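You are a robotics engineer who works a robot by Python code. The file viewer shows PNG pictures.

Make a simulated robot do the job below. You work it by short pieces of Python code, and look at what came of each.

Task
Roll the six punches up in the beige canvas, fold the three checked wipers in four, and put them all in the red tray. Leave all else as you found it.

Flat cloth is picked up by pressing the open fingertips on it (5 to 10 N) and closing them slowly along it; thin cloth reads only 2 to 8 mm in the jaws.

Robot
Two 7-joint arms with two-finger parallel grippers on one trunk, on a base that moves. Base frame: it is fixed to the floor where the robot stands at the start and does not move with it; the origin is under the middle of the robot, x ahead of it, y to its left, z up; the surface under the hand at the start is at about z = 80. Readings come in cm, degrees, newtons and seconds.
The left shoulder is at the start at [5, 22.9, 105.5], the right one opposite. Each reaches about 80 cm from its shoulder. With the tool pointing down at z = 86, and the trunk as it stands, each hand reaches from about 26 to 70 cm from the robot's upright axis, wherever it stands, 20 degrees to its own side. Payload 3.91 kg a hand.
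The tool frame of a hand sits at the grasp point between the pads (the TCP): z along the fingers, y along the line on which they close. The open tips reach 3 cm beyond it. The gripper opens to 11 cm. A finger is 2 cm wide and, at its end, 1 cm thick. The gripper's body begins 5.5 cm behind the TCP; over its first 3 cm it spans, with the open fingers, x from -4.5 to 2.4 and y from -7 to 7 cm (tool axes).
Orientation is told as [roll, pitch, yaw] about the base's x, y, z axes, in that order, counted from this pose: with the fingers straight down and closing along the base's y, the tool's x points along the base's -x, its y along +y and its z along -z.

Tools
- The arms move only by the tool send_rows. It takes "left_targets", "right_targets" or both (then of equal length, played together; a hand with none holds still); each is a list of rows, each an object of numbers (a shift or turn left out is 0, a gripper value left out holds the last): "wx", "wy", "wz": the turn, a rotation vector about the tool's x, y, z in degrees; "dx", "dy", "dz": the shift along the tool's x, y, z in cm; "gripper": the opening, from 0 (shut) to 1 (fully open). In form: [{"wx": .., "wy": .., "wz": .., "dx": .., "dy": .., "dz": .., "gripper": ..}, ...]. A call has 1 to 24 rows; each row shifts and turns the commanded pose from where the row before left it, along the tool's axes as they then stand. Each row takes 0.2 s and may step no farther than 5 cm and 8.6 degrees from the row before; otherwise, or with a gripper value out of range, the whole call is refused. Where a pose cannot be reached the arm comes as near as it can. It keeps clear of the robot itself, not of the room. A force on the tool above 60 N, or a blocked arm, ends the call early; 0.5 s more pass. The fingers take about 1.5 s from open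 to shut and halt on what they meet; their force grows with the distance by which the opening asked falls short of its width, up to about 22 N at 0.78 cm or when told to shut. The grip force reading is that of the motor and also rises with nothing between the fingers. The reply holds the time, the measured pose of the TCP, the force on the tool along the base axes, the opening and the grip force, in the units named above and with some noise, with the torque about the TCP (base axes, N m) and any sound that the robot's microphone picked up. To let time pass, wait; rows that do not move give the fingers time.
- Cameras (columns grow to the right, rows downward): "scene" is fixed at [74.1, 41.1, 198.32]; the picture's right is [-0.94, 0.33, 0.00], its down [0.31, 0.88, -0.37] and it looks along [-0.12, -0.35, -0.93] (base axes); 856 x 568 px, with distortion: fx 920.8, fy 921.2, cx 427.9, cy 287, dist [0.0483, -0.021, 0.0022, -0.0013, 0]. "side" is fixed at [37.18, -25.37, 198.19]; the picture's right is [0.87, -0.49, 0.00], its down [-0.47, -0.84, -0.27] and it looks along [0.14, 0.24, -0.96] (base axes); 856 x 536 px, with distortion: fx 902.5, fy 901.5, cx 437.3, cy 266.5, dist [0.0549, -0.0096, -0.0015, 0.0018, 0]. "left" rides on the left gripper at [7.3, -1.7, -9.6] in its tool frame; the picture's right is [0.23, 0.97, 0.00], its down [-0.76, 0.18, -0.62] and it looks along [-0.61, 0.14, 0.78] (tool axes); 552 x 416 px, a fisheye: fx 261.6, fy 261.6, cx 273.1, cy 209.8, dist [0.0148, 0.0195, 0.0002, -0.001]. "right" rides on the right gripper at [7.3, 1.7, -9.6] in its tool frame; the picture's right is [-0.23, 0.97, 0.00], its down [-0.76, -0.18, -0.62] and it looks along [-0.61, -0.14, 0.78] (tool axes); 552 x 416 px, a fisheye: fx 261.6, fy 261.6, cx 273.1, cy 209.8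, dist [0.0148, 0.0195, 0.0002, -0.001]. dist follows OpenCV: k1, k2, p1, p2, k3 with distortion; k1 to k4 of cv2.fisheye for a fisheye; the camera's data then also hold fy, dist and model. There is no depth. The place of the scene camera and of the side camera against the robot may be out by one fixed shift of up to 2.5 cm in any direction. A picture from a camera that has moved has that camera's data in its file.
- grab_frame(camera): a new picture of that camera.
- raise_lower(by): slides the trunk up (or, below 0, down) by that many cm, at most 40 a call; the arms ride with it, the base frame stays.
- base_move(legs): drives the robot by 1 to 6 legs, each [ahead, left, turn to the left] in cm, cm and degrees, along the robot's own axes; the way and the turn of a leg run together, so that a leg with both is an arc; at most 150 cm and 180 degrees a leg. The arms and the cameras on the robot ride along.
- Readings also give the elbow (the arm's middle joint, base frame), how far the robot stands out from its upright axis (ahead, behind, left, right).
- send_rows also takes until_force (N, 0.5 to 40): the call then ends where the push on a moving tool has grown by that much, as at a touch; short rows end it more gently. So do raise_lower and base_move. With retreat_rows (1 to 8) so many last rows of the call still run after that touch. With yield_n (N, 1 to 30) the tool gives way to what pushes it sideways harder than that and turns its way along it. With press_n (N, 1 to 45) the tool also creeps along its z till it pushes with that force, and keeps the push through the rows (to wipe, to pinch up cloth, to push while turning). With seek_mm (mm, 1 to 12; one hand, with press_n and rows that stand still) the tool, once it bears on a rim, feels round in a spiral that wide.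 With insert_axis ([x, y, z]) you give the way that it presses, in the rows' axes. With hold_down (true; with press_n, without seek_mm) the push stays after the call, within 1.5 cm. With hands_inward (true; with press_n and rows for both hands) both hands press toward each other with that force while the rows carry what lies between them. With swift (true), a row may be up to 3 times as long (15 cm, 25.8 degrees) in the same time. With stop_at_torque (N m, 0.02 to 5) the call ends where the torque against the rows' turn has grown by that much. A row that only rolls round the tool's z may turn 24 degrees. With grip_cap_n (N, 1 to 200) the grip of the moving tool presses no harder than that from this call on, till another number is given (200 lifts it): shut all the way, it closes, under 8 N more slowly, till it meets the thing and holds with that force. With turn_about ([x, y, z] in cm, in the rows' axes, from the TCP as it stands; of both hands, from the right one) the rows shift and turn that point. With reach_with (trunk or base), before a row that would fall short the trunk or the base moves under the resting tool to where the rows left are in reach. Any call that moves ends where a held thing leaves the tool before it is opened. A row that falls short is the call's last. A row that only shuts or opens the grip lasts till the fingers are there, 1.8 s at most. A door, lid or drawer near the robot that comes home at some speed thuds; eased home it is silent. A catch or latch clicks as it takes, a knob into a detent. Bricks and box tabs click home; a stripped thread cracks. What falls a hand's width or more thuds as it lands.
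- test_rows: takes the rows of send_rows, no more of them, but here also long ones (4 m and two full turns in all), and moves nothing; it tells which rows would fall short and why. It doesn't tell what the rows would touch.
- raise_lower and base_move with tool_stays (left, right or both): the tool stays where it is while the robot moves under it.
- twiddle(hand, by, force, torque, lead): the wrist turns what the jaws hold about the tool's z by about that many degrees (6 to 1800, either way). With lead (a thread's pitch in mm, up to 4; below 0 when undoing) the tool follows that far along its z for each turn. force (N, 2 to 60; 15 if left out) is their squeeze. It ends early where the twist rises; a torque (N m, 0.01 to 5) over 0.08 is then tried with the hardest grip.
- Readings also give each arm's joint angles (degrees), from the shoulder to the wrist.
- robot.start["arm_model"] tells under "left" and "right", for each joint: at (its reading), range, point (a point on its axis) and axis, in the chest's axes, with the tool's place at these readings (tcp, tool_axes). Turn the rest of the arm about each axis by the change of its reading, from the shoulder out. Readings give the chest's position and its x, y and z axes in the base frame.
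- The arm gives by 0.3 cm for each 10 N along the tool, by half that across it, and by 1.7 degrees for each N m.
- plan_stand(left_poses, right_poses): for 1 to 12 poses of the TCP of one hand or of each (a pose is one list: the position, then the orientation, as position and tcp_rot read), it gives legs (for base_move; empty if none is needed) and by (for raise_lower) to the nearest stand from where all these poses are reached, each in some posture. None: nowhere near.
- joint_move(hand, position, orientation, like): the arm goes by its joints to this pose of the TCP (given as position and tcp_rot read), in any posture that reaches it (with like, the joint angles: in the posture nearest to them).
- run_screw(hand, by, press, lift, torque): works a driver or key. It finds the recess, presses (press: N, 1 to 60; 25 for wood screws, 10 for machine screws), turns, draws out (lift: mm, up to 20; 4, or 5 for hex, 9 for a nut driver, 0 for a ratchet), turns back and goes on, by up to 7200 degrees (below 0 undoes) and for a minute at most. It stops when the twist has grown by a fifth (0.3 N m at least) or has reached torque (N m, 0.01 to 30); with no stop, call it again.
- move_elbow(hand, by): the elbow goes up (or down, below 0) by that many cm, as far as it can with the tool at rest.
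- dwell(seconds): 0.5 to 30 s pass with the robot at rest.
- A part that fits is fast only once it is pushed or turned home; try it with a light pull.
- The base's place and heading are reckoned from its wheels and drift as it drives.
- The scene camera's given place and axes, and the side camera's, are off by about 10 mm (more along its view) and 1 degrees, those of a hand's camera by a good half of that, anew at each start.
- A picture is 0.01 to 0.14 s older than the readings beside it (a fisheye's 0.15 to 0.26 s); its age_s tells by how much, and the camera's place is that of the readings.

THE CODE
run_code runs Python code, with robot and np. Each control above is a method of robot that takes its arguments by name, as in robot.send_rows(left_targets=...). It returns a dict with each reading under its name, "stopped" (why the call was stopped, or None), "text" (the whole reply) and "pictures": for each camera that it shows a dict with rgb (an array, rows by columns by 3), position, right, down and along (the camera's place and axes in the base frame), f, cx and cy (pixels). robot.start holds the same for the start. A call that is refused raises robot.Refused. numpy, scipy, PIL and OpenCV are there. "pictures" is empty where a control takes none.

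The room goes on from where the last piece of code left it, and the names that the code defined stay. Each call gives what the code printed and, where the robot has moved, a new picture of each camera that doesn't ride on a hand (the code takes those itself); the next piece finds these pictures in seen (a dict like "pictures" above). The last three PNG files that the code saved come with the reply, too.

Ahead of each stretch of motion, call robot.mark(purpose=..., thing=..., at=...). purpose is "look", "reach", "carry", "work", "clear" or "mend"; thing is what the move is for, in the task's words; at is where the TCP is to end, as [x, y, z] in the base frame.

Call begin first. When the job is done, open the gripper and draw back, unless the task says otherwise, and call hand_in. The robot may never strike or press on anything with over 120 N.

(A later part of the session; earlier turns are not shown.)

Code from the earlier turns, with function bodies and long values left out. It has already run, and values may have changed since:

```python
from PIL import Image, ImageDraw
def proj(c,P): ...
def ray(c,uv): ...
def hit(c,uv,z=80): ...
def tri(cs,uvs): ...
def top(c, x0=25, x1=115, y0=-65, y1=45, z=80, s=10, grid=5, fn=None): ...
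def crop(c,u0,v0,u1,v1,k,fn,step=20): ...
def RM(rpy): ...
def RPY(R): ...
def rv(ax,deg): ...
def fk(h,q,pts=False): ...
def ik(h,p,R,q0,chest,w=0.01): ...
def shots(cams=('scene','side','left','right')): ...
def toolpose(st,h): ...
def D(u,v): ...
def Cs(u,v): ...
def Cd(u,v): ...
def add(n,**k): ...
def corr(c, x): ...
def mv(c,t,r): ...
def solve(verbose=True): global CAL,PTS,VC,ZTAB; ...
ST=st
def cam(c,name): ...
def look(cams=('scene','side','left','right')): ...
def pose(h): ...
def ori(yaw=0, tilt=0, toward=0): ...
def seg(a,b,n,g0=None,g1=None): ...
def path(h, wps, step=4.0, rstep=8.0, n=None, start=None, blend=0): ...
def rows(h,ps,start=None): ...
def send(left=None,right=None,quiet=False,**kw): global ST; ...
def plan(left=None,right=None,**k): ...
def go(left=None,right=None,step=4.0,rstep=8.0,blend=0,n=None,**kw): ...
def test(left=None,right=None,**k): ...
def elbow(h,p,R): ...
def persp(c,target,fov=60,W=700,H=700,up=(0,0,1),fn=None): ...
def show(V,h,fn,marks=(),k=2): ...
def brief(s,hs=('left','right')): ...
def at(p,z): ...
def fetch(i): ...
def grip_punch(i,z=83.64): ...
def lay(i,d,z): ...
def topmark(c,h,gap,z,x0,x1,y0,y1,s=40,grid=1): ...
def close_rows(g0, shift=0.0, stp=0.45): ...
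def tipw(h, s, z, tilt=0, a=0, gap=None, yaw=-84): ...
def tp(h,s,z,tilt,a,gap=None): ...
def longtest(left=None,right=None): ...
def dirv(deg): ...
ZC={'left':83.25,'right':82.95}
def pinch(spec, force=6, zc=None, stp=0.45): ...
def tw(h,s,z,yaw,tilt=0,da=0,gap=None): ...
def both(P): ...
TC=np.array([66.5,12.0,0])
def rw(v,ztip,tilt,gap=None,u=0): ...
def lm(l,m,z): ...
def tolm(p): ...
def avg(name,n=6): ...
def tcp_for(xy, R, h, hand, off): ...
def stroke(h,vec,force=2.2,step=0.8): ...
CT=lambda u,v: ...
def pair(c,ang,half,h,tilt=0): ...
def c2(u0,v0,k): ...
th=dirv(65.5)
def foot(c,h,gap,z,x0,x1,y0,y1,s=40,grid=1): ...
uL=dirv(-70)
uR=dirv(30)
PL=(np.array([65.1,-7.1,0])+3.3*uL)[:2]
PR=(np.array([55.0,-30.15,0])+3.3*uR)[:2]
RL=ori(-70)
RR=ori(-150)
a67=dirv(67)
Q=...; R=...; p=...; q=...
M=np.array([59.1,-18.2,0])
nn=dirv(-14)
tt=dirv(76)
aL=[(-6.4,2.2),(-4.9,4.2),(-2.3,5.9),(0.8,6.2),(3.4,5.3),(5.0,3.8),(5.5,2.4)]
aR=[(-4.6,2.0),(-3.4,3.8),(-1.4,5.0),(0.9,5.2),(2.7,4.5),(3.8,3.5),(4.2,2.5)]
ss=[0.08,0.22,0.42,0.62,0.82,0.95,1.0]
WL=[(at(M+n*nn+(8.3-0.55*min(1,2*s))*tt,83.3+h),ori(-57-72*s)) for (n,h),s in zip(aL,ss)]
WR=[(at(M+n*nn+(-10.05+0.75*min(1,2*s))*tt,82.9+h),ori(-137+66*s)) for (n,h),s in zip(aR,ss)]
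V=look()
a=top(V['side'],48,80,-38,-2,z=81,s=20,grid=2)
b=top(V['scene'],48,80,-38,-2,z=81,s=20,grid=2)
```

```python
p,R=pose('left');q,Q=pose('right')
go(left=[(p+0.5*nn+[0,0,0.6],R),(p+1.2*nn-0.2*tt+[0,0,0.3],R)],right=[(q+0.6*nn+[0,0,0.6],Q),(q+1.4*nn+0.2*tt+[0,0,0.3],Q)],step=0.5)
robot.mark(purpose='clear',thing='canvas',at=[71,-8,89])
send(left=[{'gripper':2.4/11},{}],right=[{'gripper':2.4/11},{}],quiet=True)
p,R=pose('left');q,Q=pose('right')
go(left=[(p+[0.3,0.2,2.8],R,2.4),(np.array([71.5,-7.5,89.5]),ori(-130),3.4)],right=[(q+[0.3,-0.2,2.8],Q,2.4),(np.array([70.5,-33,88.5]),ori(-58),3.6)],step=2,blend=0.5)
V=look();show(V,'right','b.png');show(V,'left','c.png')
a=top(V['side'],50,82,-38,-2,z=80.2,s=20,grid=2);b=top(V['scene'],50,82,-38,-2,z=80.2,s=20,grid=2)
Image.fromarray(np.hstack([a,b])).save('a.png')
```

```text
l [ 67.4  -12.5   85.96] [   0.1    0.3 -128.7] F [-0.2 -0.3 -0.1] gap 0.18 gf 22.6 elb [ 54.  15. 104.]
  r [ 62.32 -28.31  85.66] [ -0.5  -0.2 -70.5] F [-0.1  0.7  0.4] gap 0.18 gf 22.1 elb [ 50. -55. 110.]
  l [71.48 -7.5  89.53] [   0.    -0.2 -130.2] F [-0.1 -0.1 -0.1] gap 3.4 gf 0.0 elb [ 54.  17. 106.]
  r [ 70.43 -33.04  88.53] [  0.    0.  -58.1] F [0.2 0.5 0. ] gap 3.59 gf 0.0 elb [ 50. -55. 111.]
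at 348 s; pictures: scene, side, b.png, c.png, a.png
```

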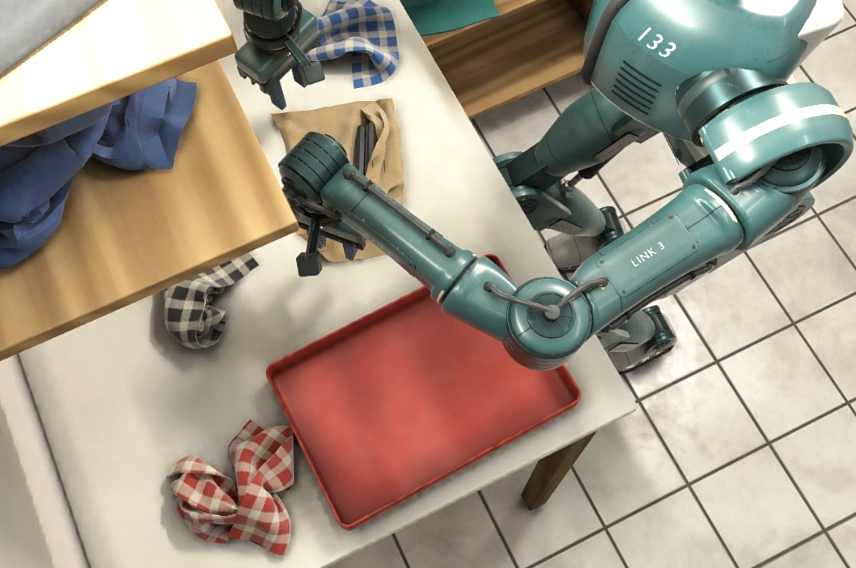

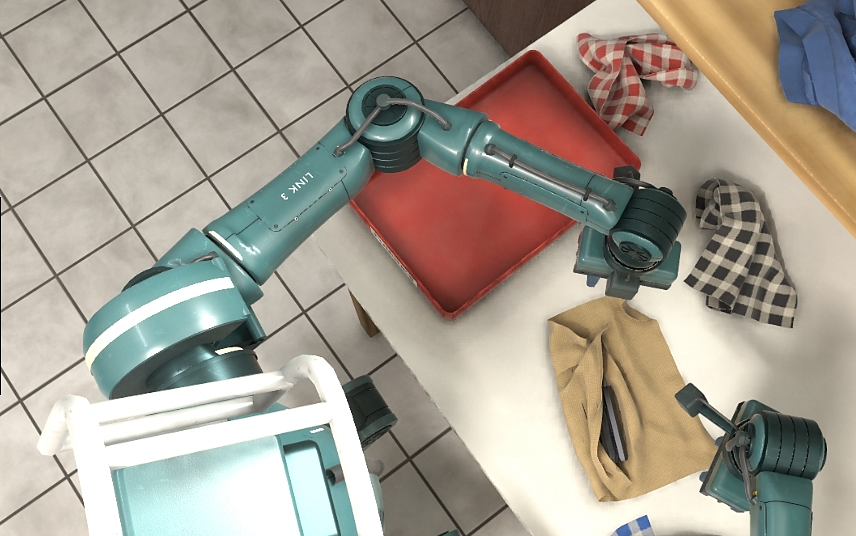

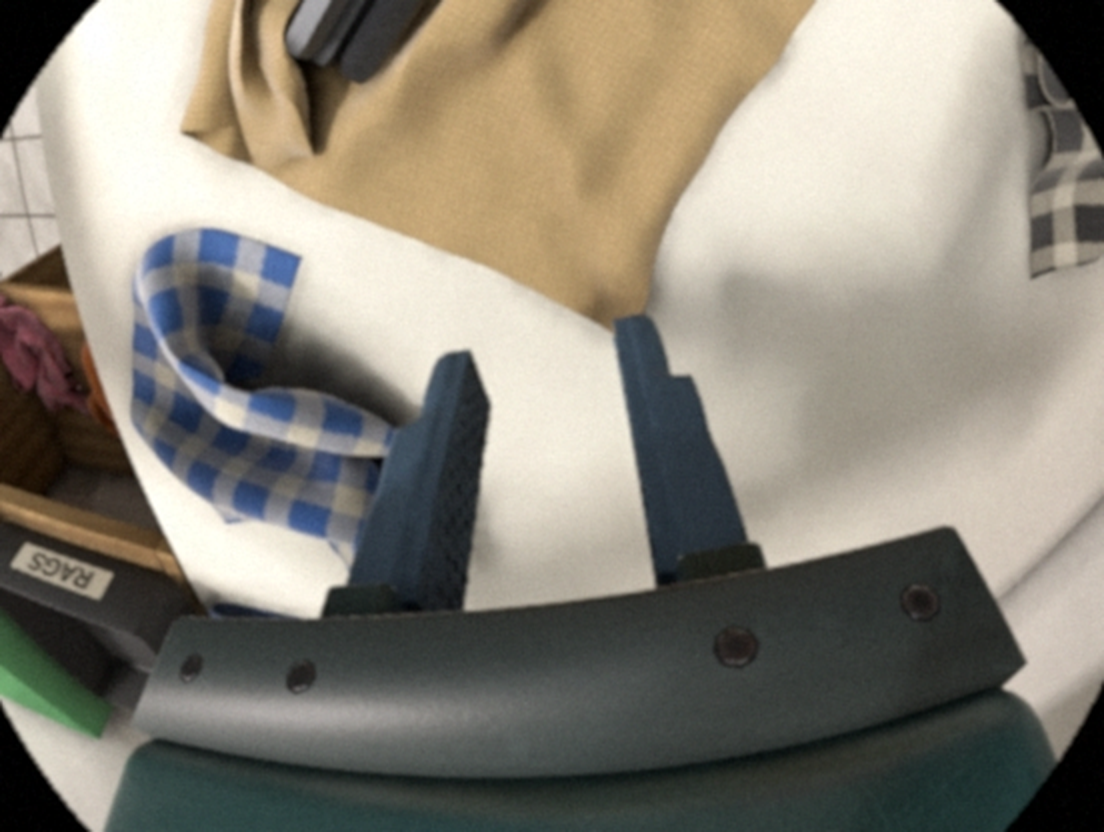

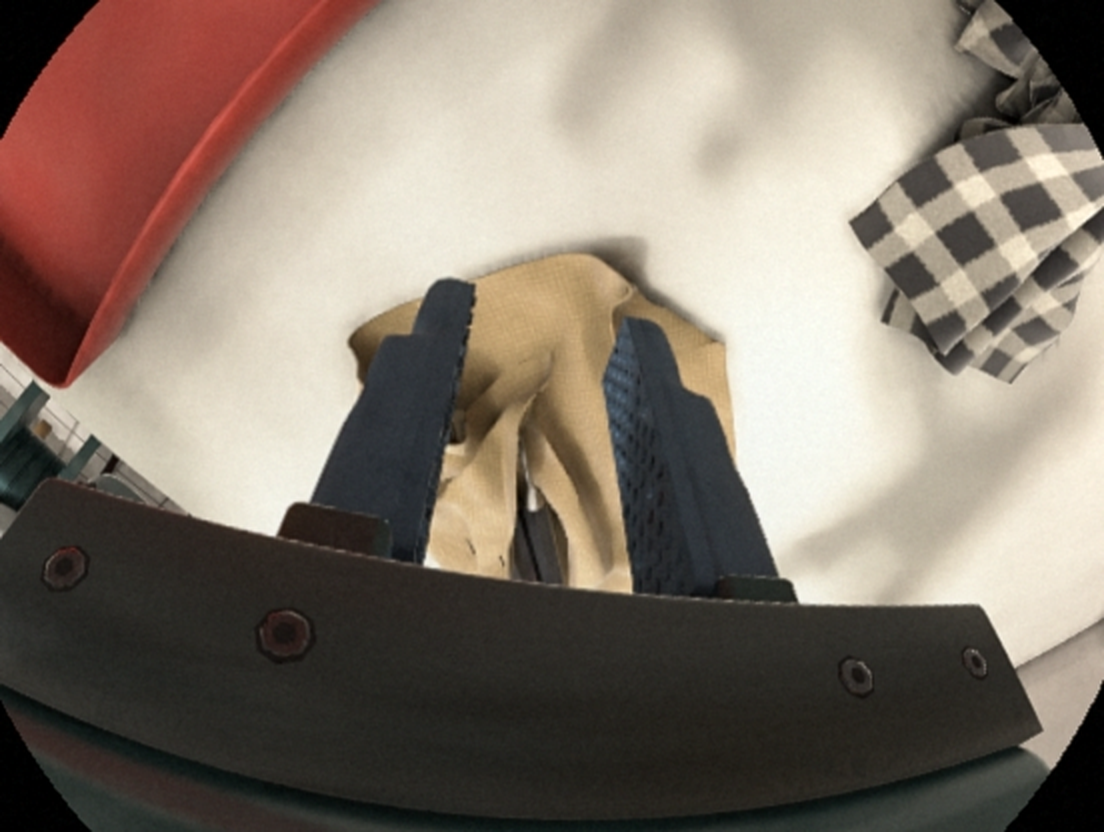

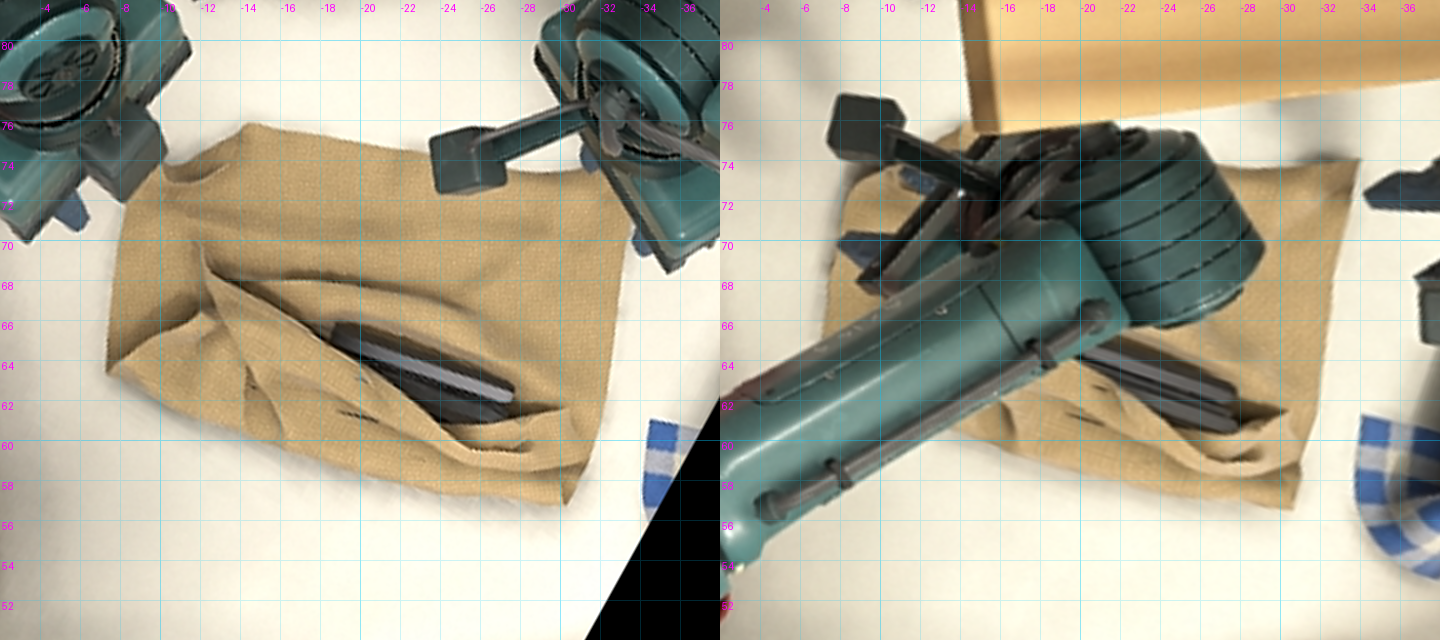

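```python
V=look()
S=avg('side',6);C=avg('scene',6)
a=top(S,x0=48,x1=84,y0=-42,y1=2,z=80.3,s=20,grid=2);b=top(C,x0=48,x1=84,y0=-42,y1=2,z=80.3,s=20,grid=2)
Image.fromarray(np.hstack([a,b])).save('/tmp/a.png')
Image.fromarray(np.hstack([V['left']['rgb'],V['right']['rgb']])).resize((2208,832),Image.LANCZOS).save('/tmp/b.png')
Image.fromarray(np.vstack([S['rgb'],C['rgb']])).save('/tmp/c.png')
print(pose('left')[0],pose('right')[0],ZC)
```

```text
[71.48 -7.5  89.53] [ 70.43 -33.04  88.53] {'left': 83.35, 'right': 82.95}
at 348 s; pictures: a.png, c.png
```

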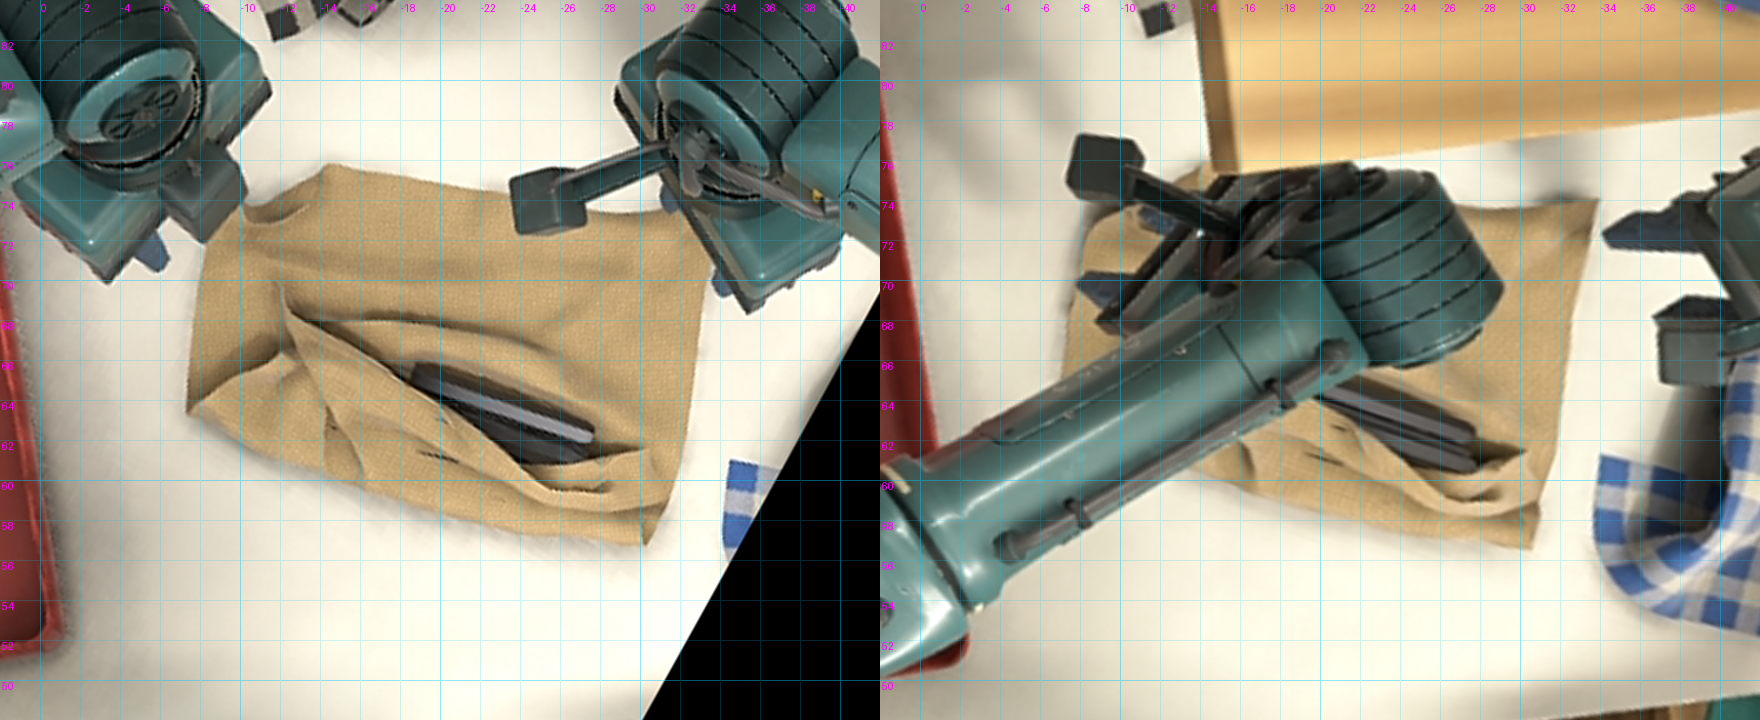

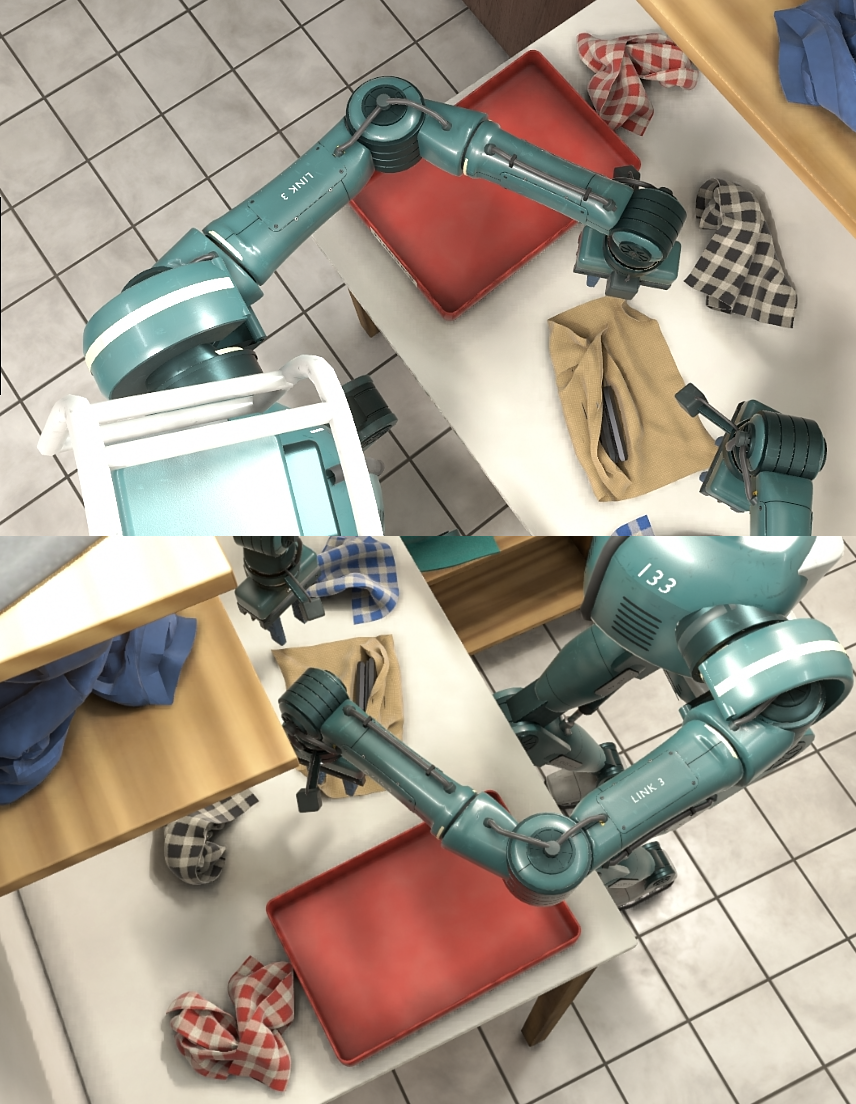

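```python
show(V,'left','/tmp/a.png');show(V,'right','/tmp/b.png')
a=top(S,x0=54,x1=78,y0=-36,y1=-4,z=80.6,s=36,grid=2);Image.fromarray(a).save('/tmp/c.png')
```

```text
at 348 s; pictures: a.png, b.png, c.png
```

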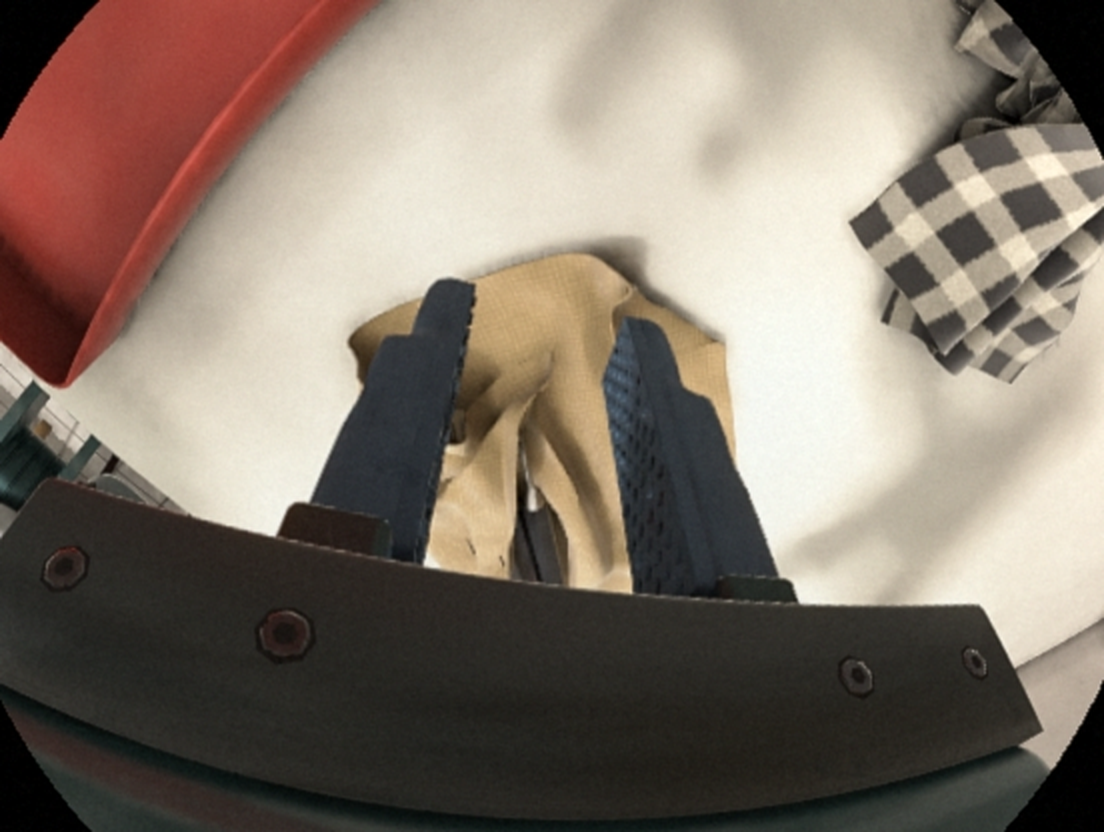

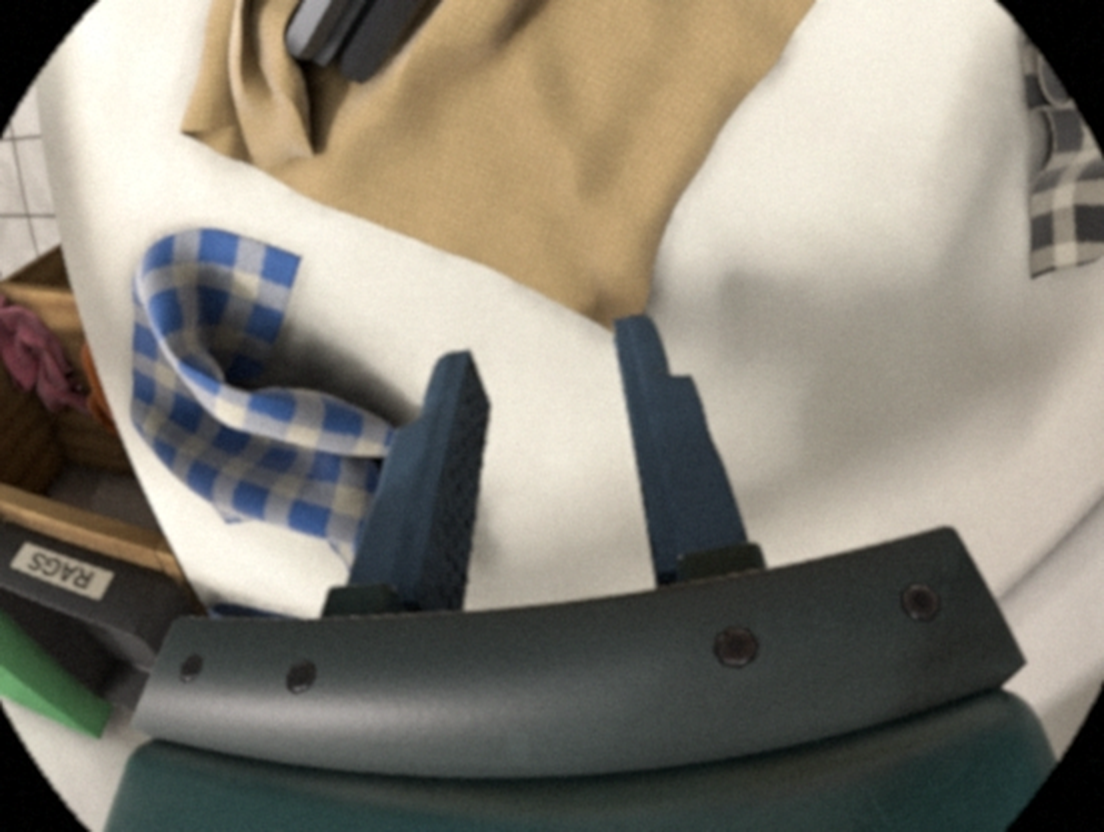

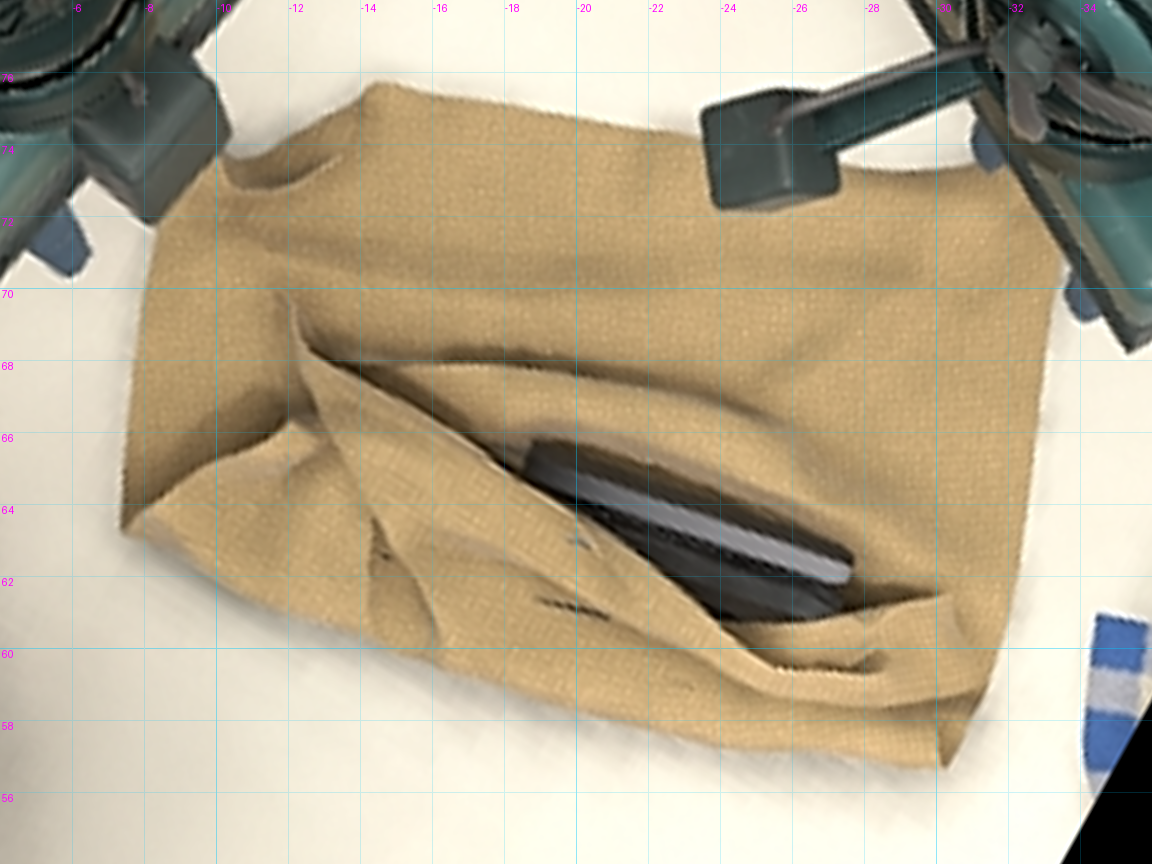

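```python
TC=np.array([66.5,12.9]+list(np.array(TC)[2:]))
RL=ori(-130);RR=ori(-56)
pL=np.array([73.0,-11.9]);pR=np.array([72.0,-31.2])
robot.mark(purpose='reach',thing='far corners of the beige canvas',at=[73.0,-11.9,83.4])
go(left=[(at(pL,86.0),RL,3.4)],right=[(at(pR,85.2),RR,3.6)],step=2.5,quiet=True)
pinch({'left':(pL,RL,3.4,dirv(-40)*0.9),'right':(pR,RR,3.6,dirv(34)*0.9)},force=6)
V=look();show(V,'left','/tmp/a.png');show(V,'right','/tmp/b.png')
Image.fromarray(top(V['side'],x0=54,x1=82,y0=-38,y1=-2,z=80.6,s=30,grid=2)).save('/tmp/c.png')
```

```text
l [ 73.06 -11.96  83.37] [   0.     0.4 -129.7] F [-0.3  0.7  4.7] gap 3.37 gf 0.1 elb [ 55.  12. 103.]
  r [ 71.97 -31.23  82.81] [  0.    0.  -56.1] F [0.5 0.  1.6] gap 3.59 gf 0.1 elb [ 51. -52. 108.]
  l [ 73.7  -12.5   83.38] [   0.     0.1 -129.7] F [-1.6  0.5  5.3] gap 0.22 gf 21.2 elb [ 55.  11. 103.]
  r [ 72.69 -30.71  82.78] [  0.2  -0.1 -56. ] F [-0.7 -0.6  5.9] gap 0.22 gf 21.7 elb [ 52. -52. 108.]
at 353 s; pictures: scene, side, a.png, b.png, c.png
```

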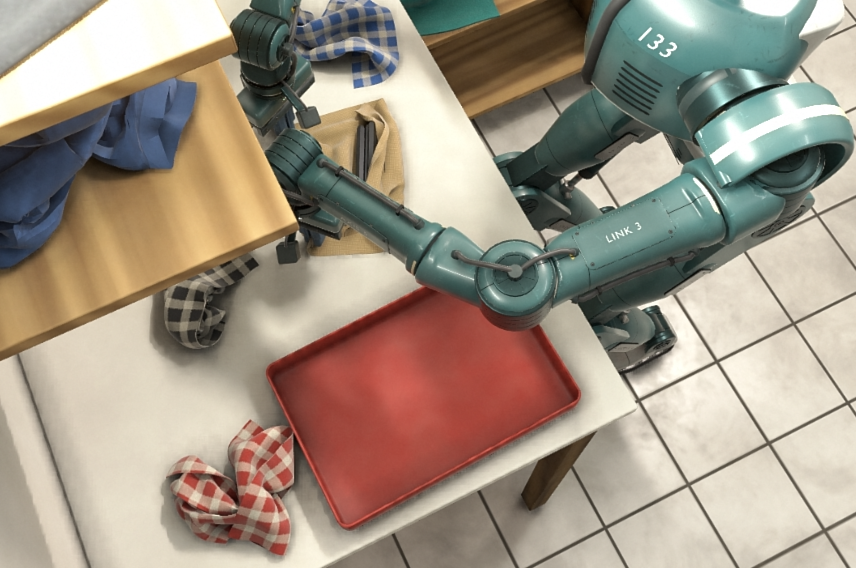

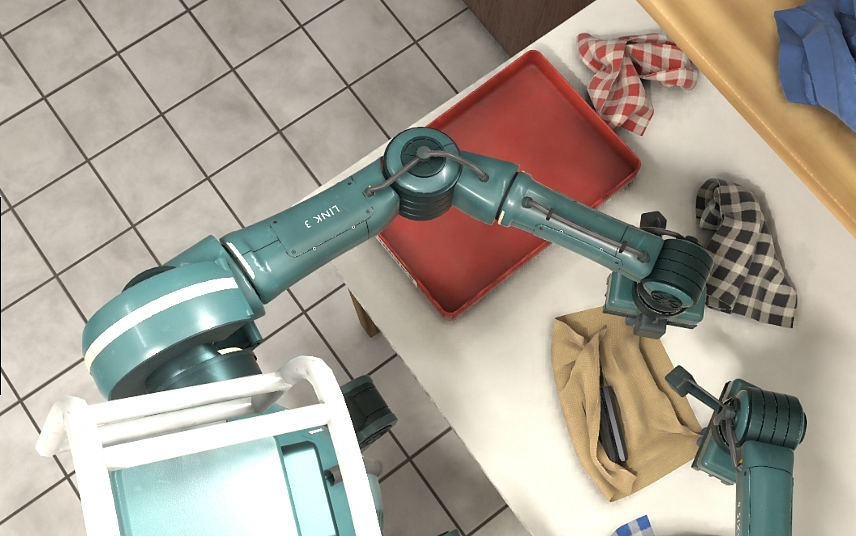

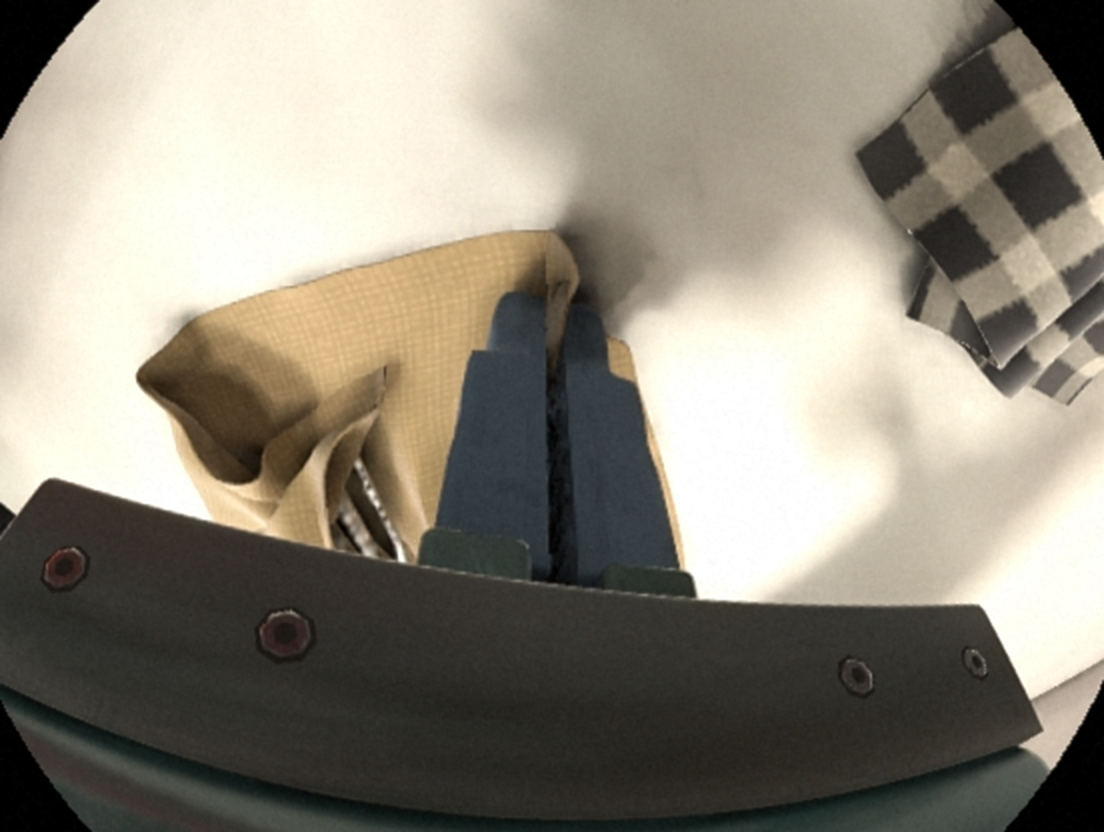

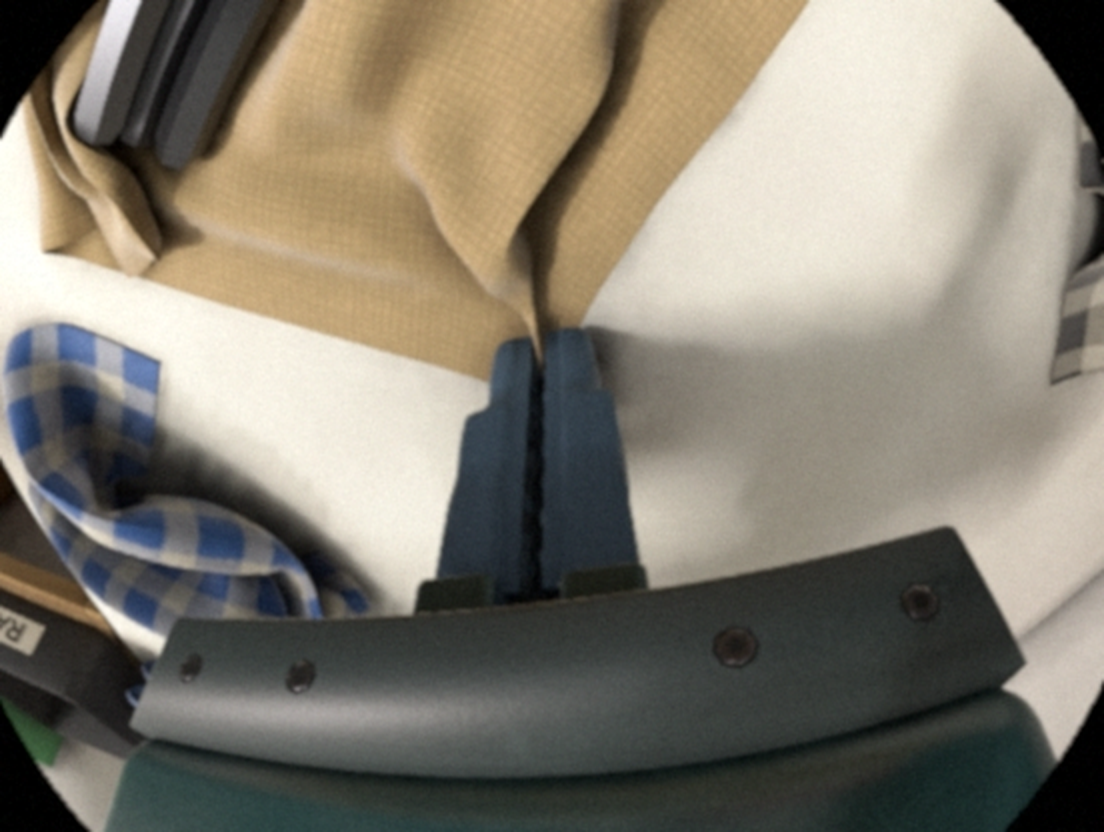

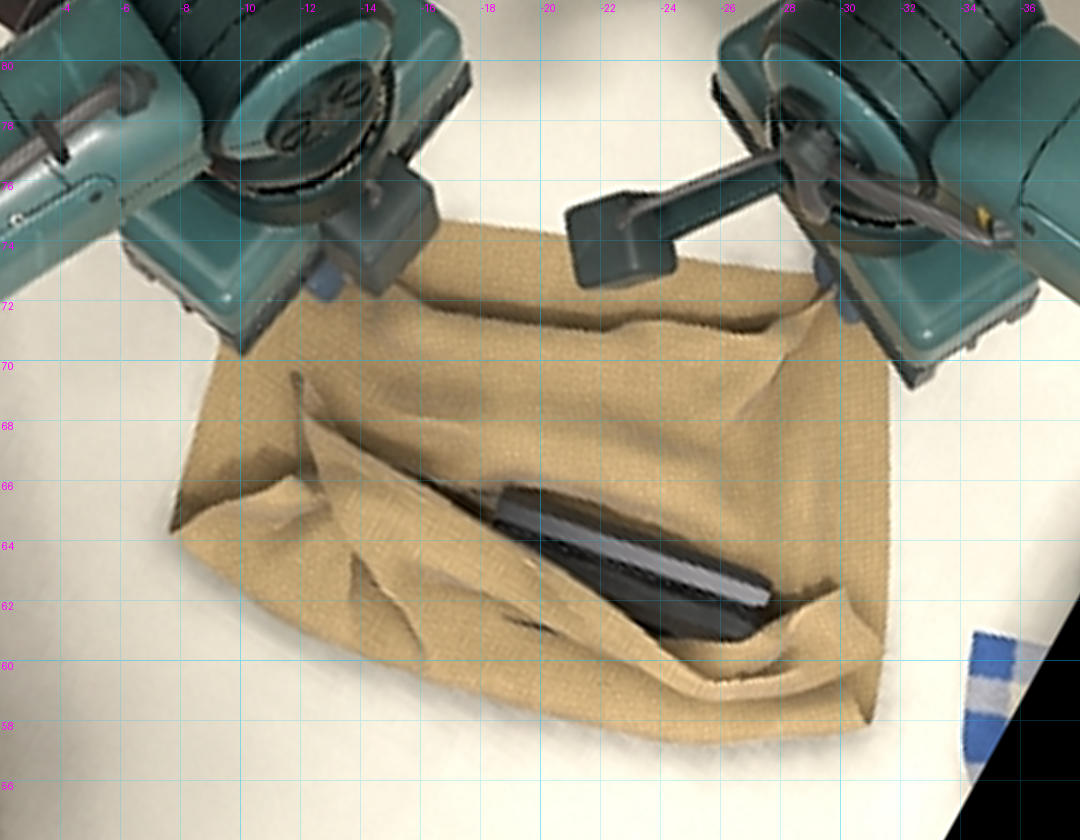

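```python
n_=dirv(-18)[:2];t_=dirv(72)[:2]
NT=lambda n,t:n*n_+t*t_
Lp=[(72.7,10.6,2.8),(70.5,10.3,4.9),(67.8,10.1,5.5),(65,10.0,4.8),(63,10.0,3.4),(61.7,10.0,1.8)]
Rp=[(77.1,-6.8,4.2),(73.5,-7.0,8.3),(68,-7.2,10.1),(63.3,-7.4,8.6),(60.2,-7.5,5.2),(58.6,-7.5,1.3)]
fr=[0.08,0.25,0.5,0.75,0.92,1]
L=[(at(NT(n,t)+[0.3,0],83.35+h),ori(-130+46*f)) for (n,t,h),f in zip(Lp,fr)]
R_=[(at(NT(n,t)+[0.15,0],82.9+h),ori(-56-62*f)) for (n,t,h),f in zip(Rp,fr)]
def sync(Ls,Rs,k=2):
    # the same number of rows for each leg of both hands
    out={}
    for h,W in(('left',Ls),('right',Rs)):
        if W is None: continue
        st=pose(h);ps=[]
        for i,w in enumerate(W):
            kk=k[i] if hasattr(k,'__len__') else k
            ps+=path(h,[w],step=100,rstep=400,n=kk,start=st);st=(ps[-1][0],ps[-1][1])
        out[h]=rows(h,ps)
    return out
pl=sync(L,R_,[2,3,3,3,2,2])
print([round(float(np.linalg.norm(a[0]-b[0])),1) for a,b in zip(L,R_)])
t=robot.test_rows(left_targets=pl['left'],right_targets=pl['right']);print(t['text'][:500])
```

```text
[18.0, 17.8, 17.8, 17.9, 17.8, 17.9]
every row is in reach
at 353 s; pictures: scene, side
```

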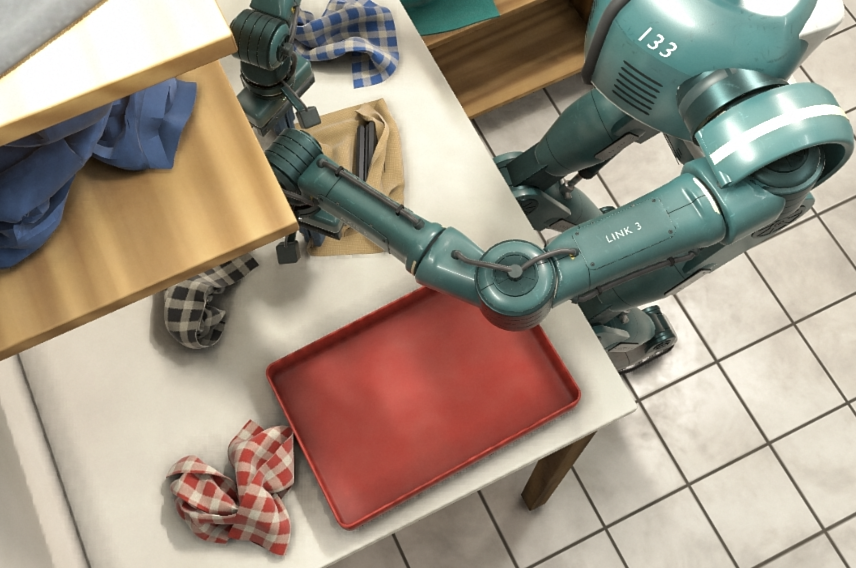

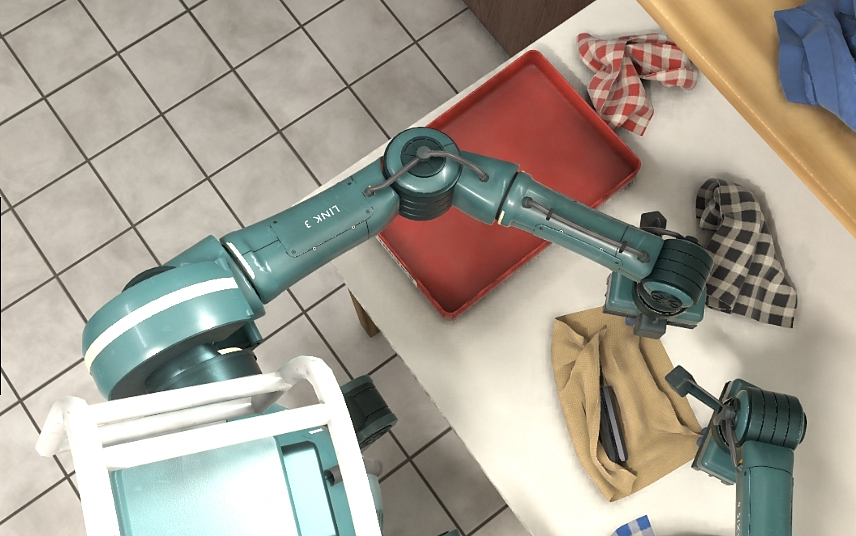

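```python
robot.mark(purpose='work',thing='beige canvas: wrap the far flap over the punches',at=[float(x) for x in L[-1][0]])
send(**pl)
V=look();show(V,'left','/tmp/a.png');show(V,'right','/tmp/b.png')
a=top(V['side'],x0=48,x1=76,y0=-36,y1=-2,z=80.8,s=22,grid=2);b=top(V['scene'],x0=48,x1=76,y0=-36,y1=-2,z=80.8,s=22,grid=2)
Image.fromarray(np.hstack([a,b])).save('/tmp/c.png')
```

```text
l [62.05 -9.51 84.85] [  0.3  -0.1 -84.1] F [-0.6 -2.2  0.5] gap 0.22 gf 22.4 elb [ 53.  19. 103.]
  r [ 53.68 -25.21  83.91] [   0.     0.1 -117.9] F [1.6 1.8 0.9] gap 0.22 gf 22.0 elb [ 50. -54. 111.]
at 356 s; pictures: scene, side, a.png, b.png, c.png
```

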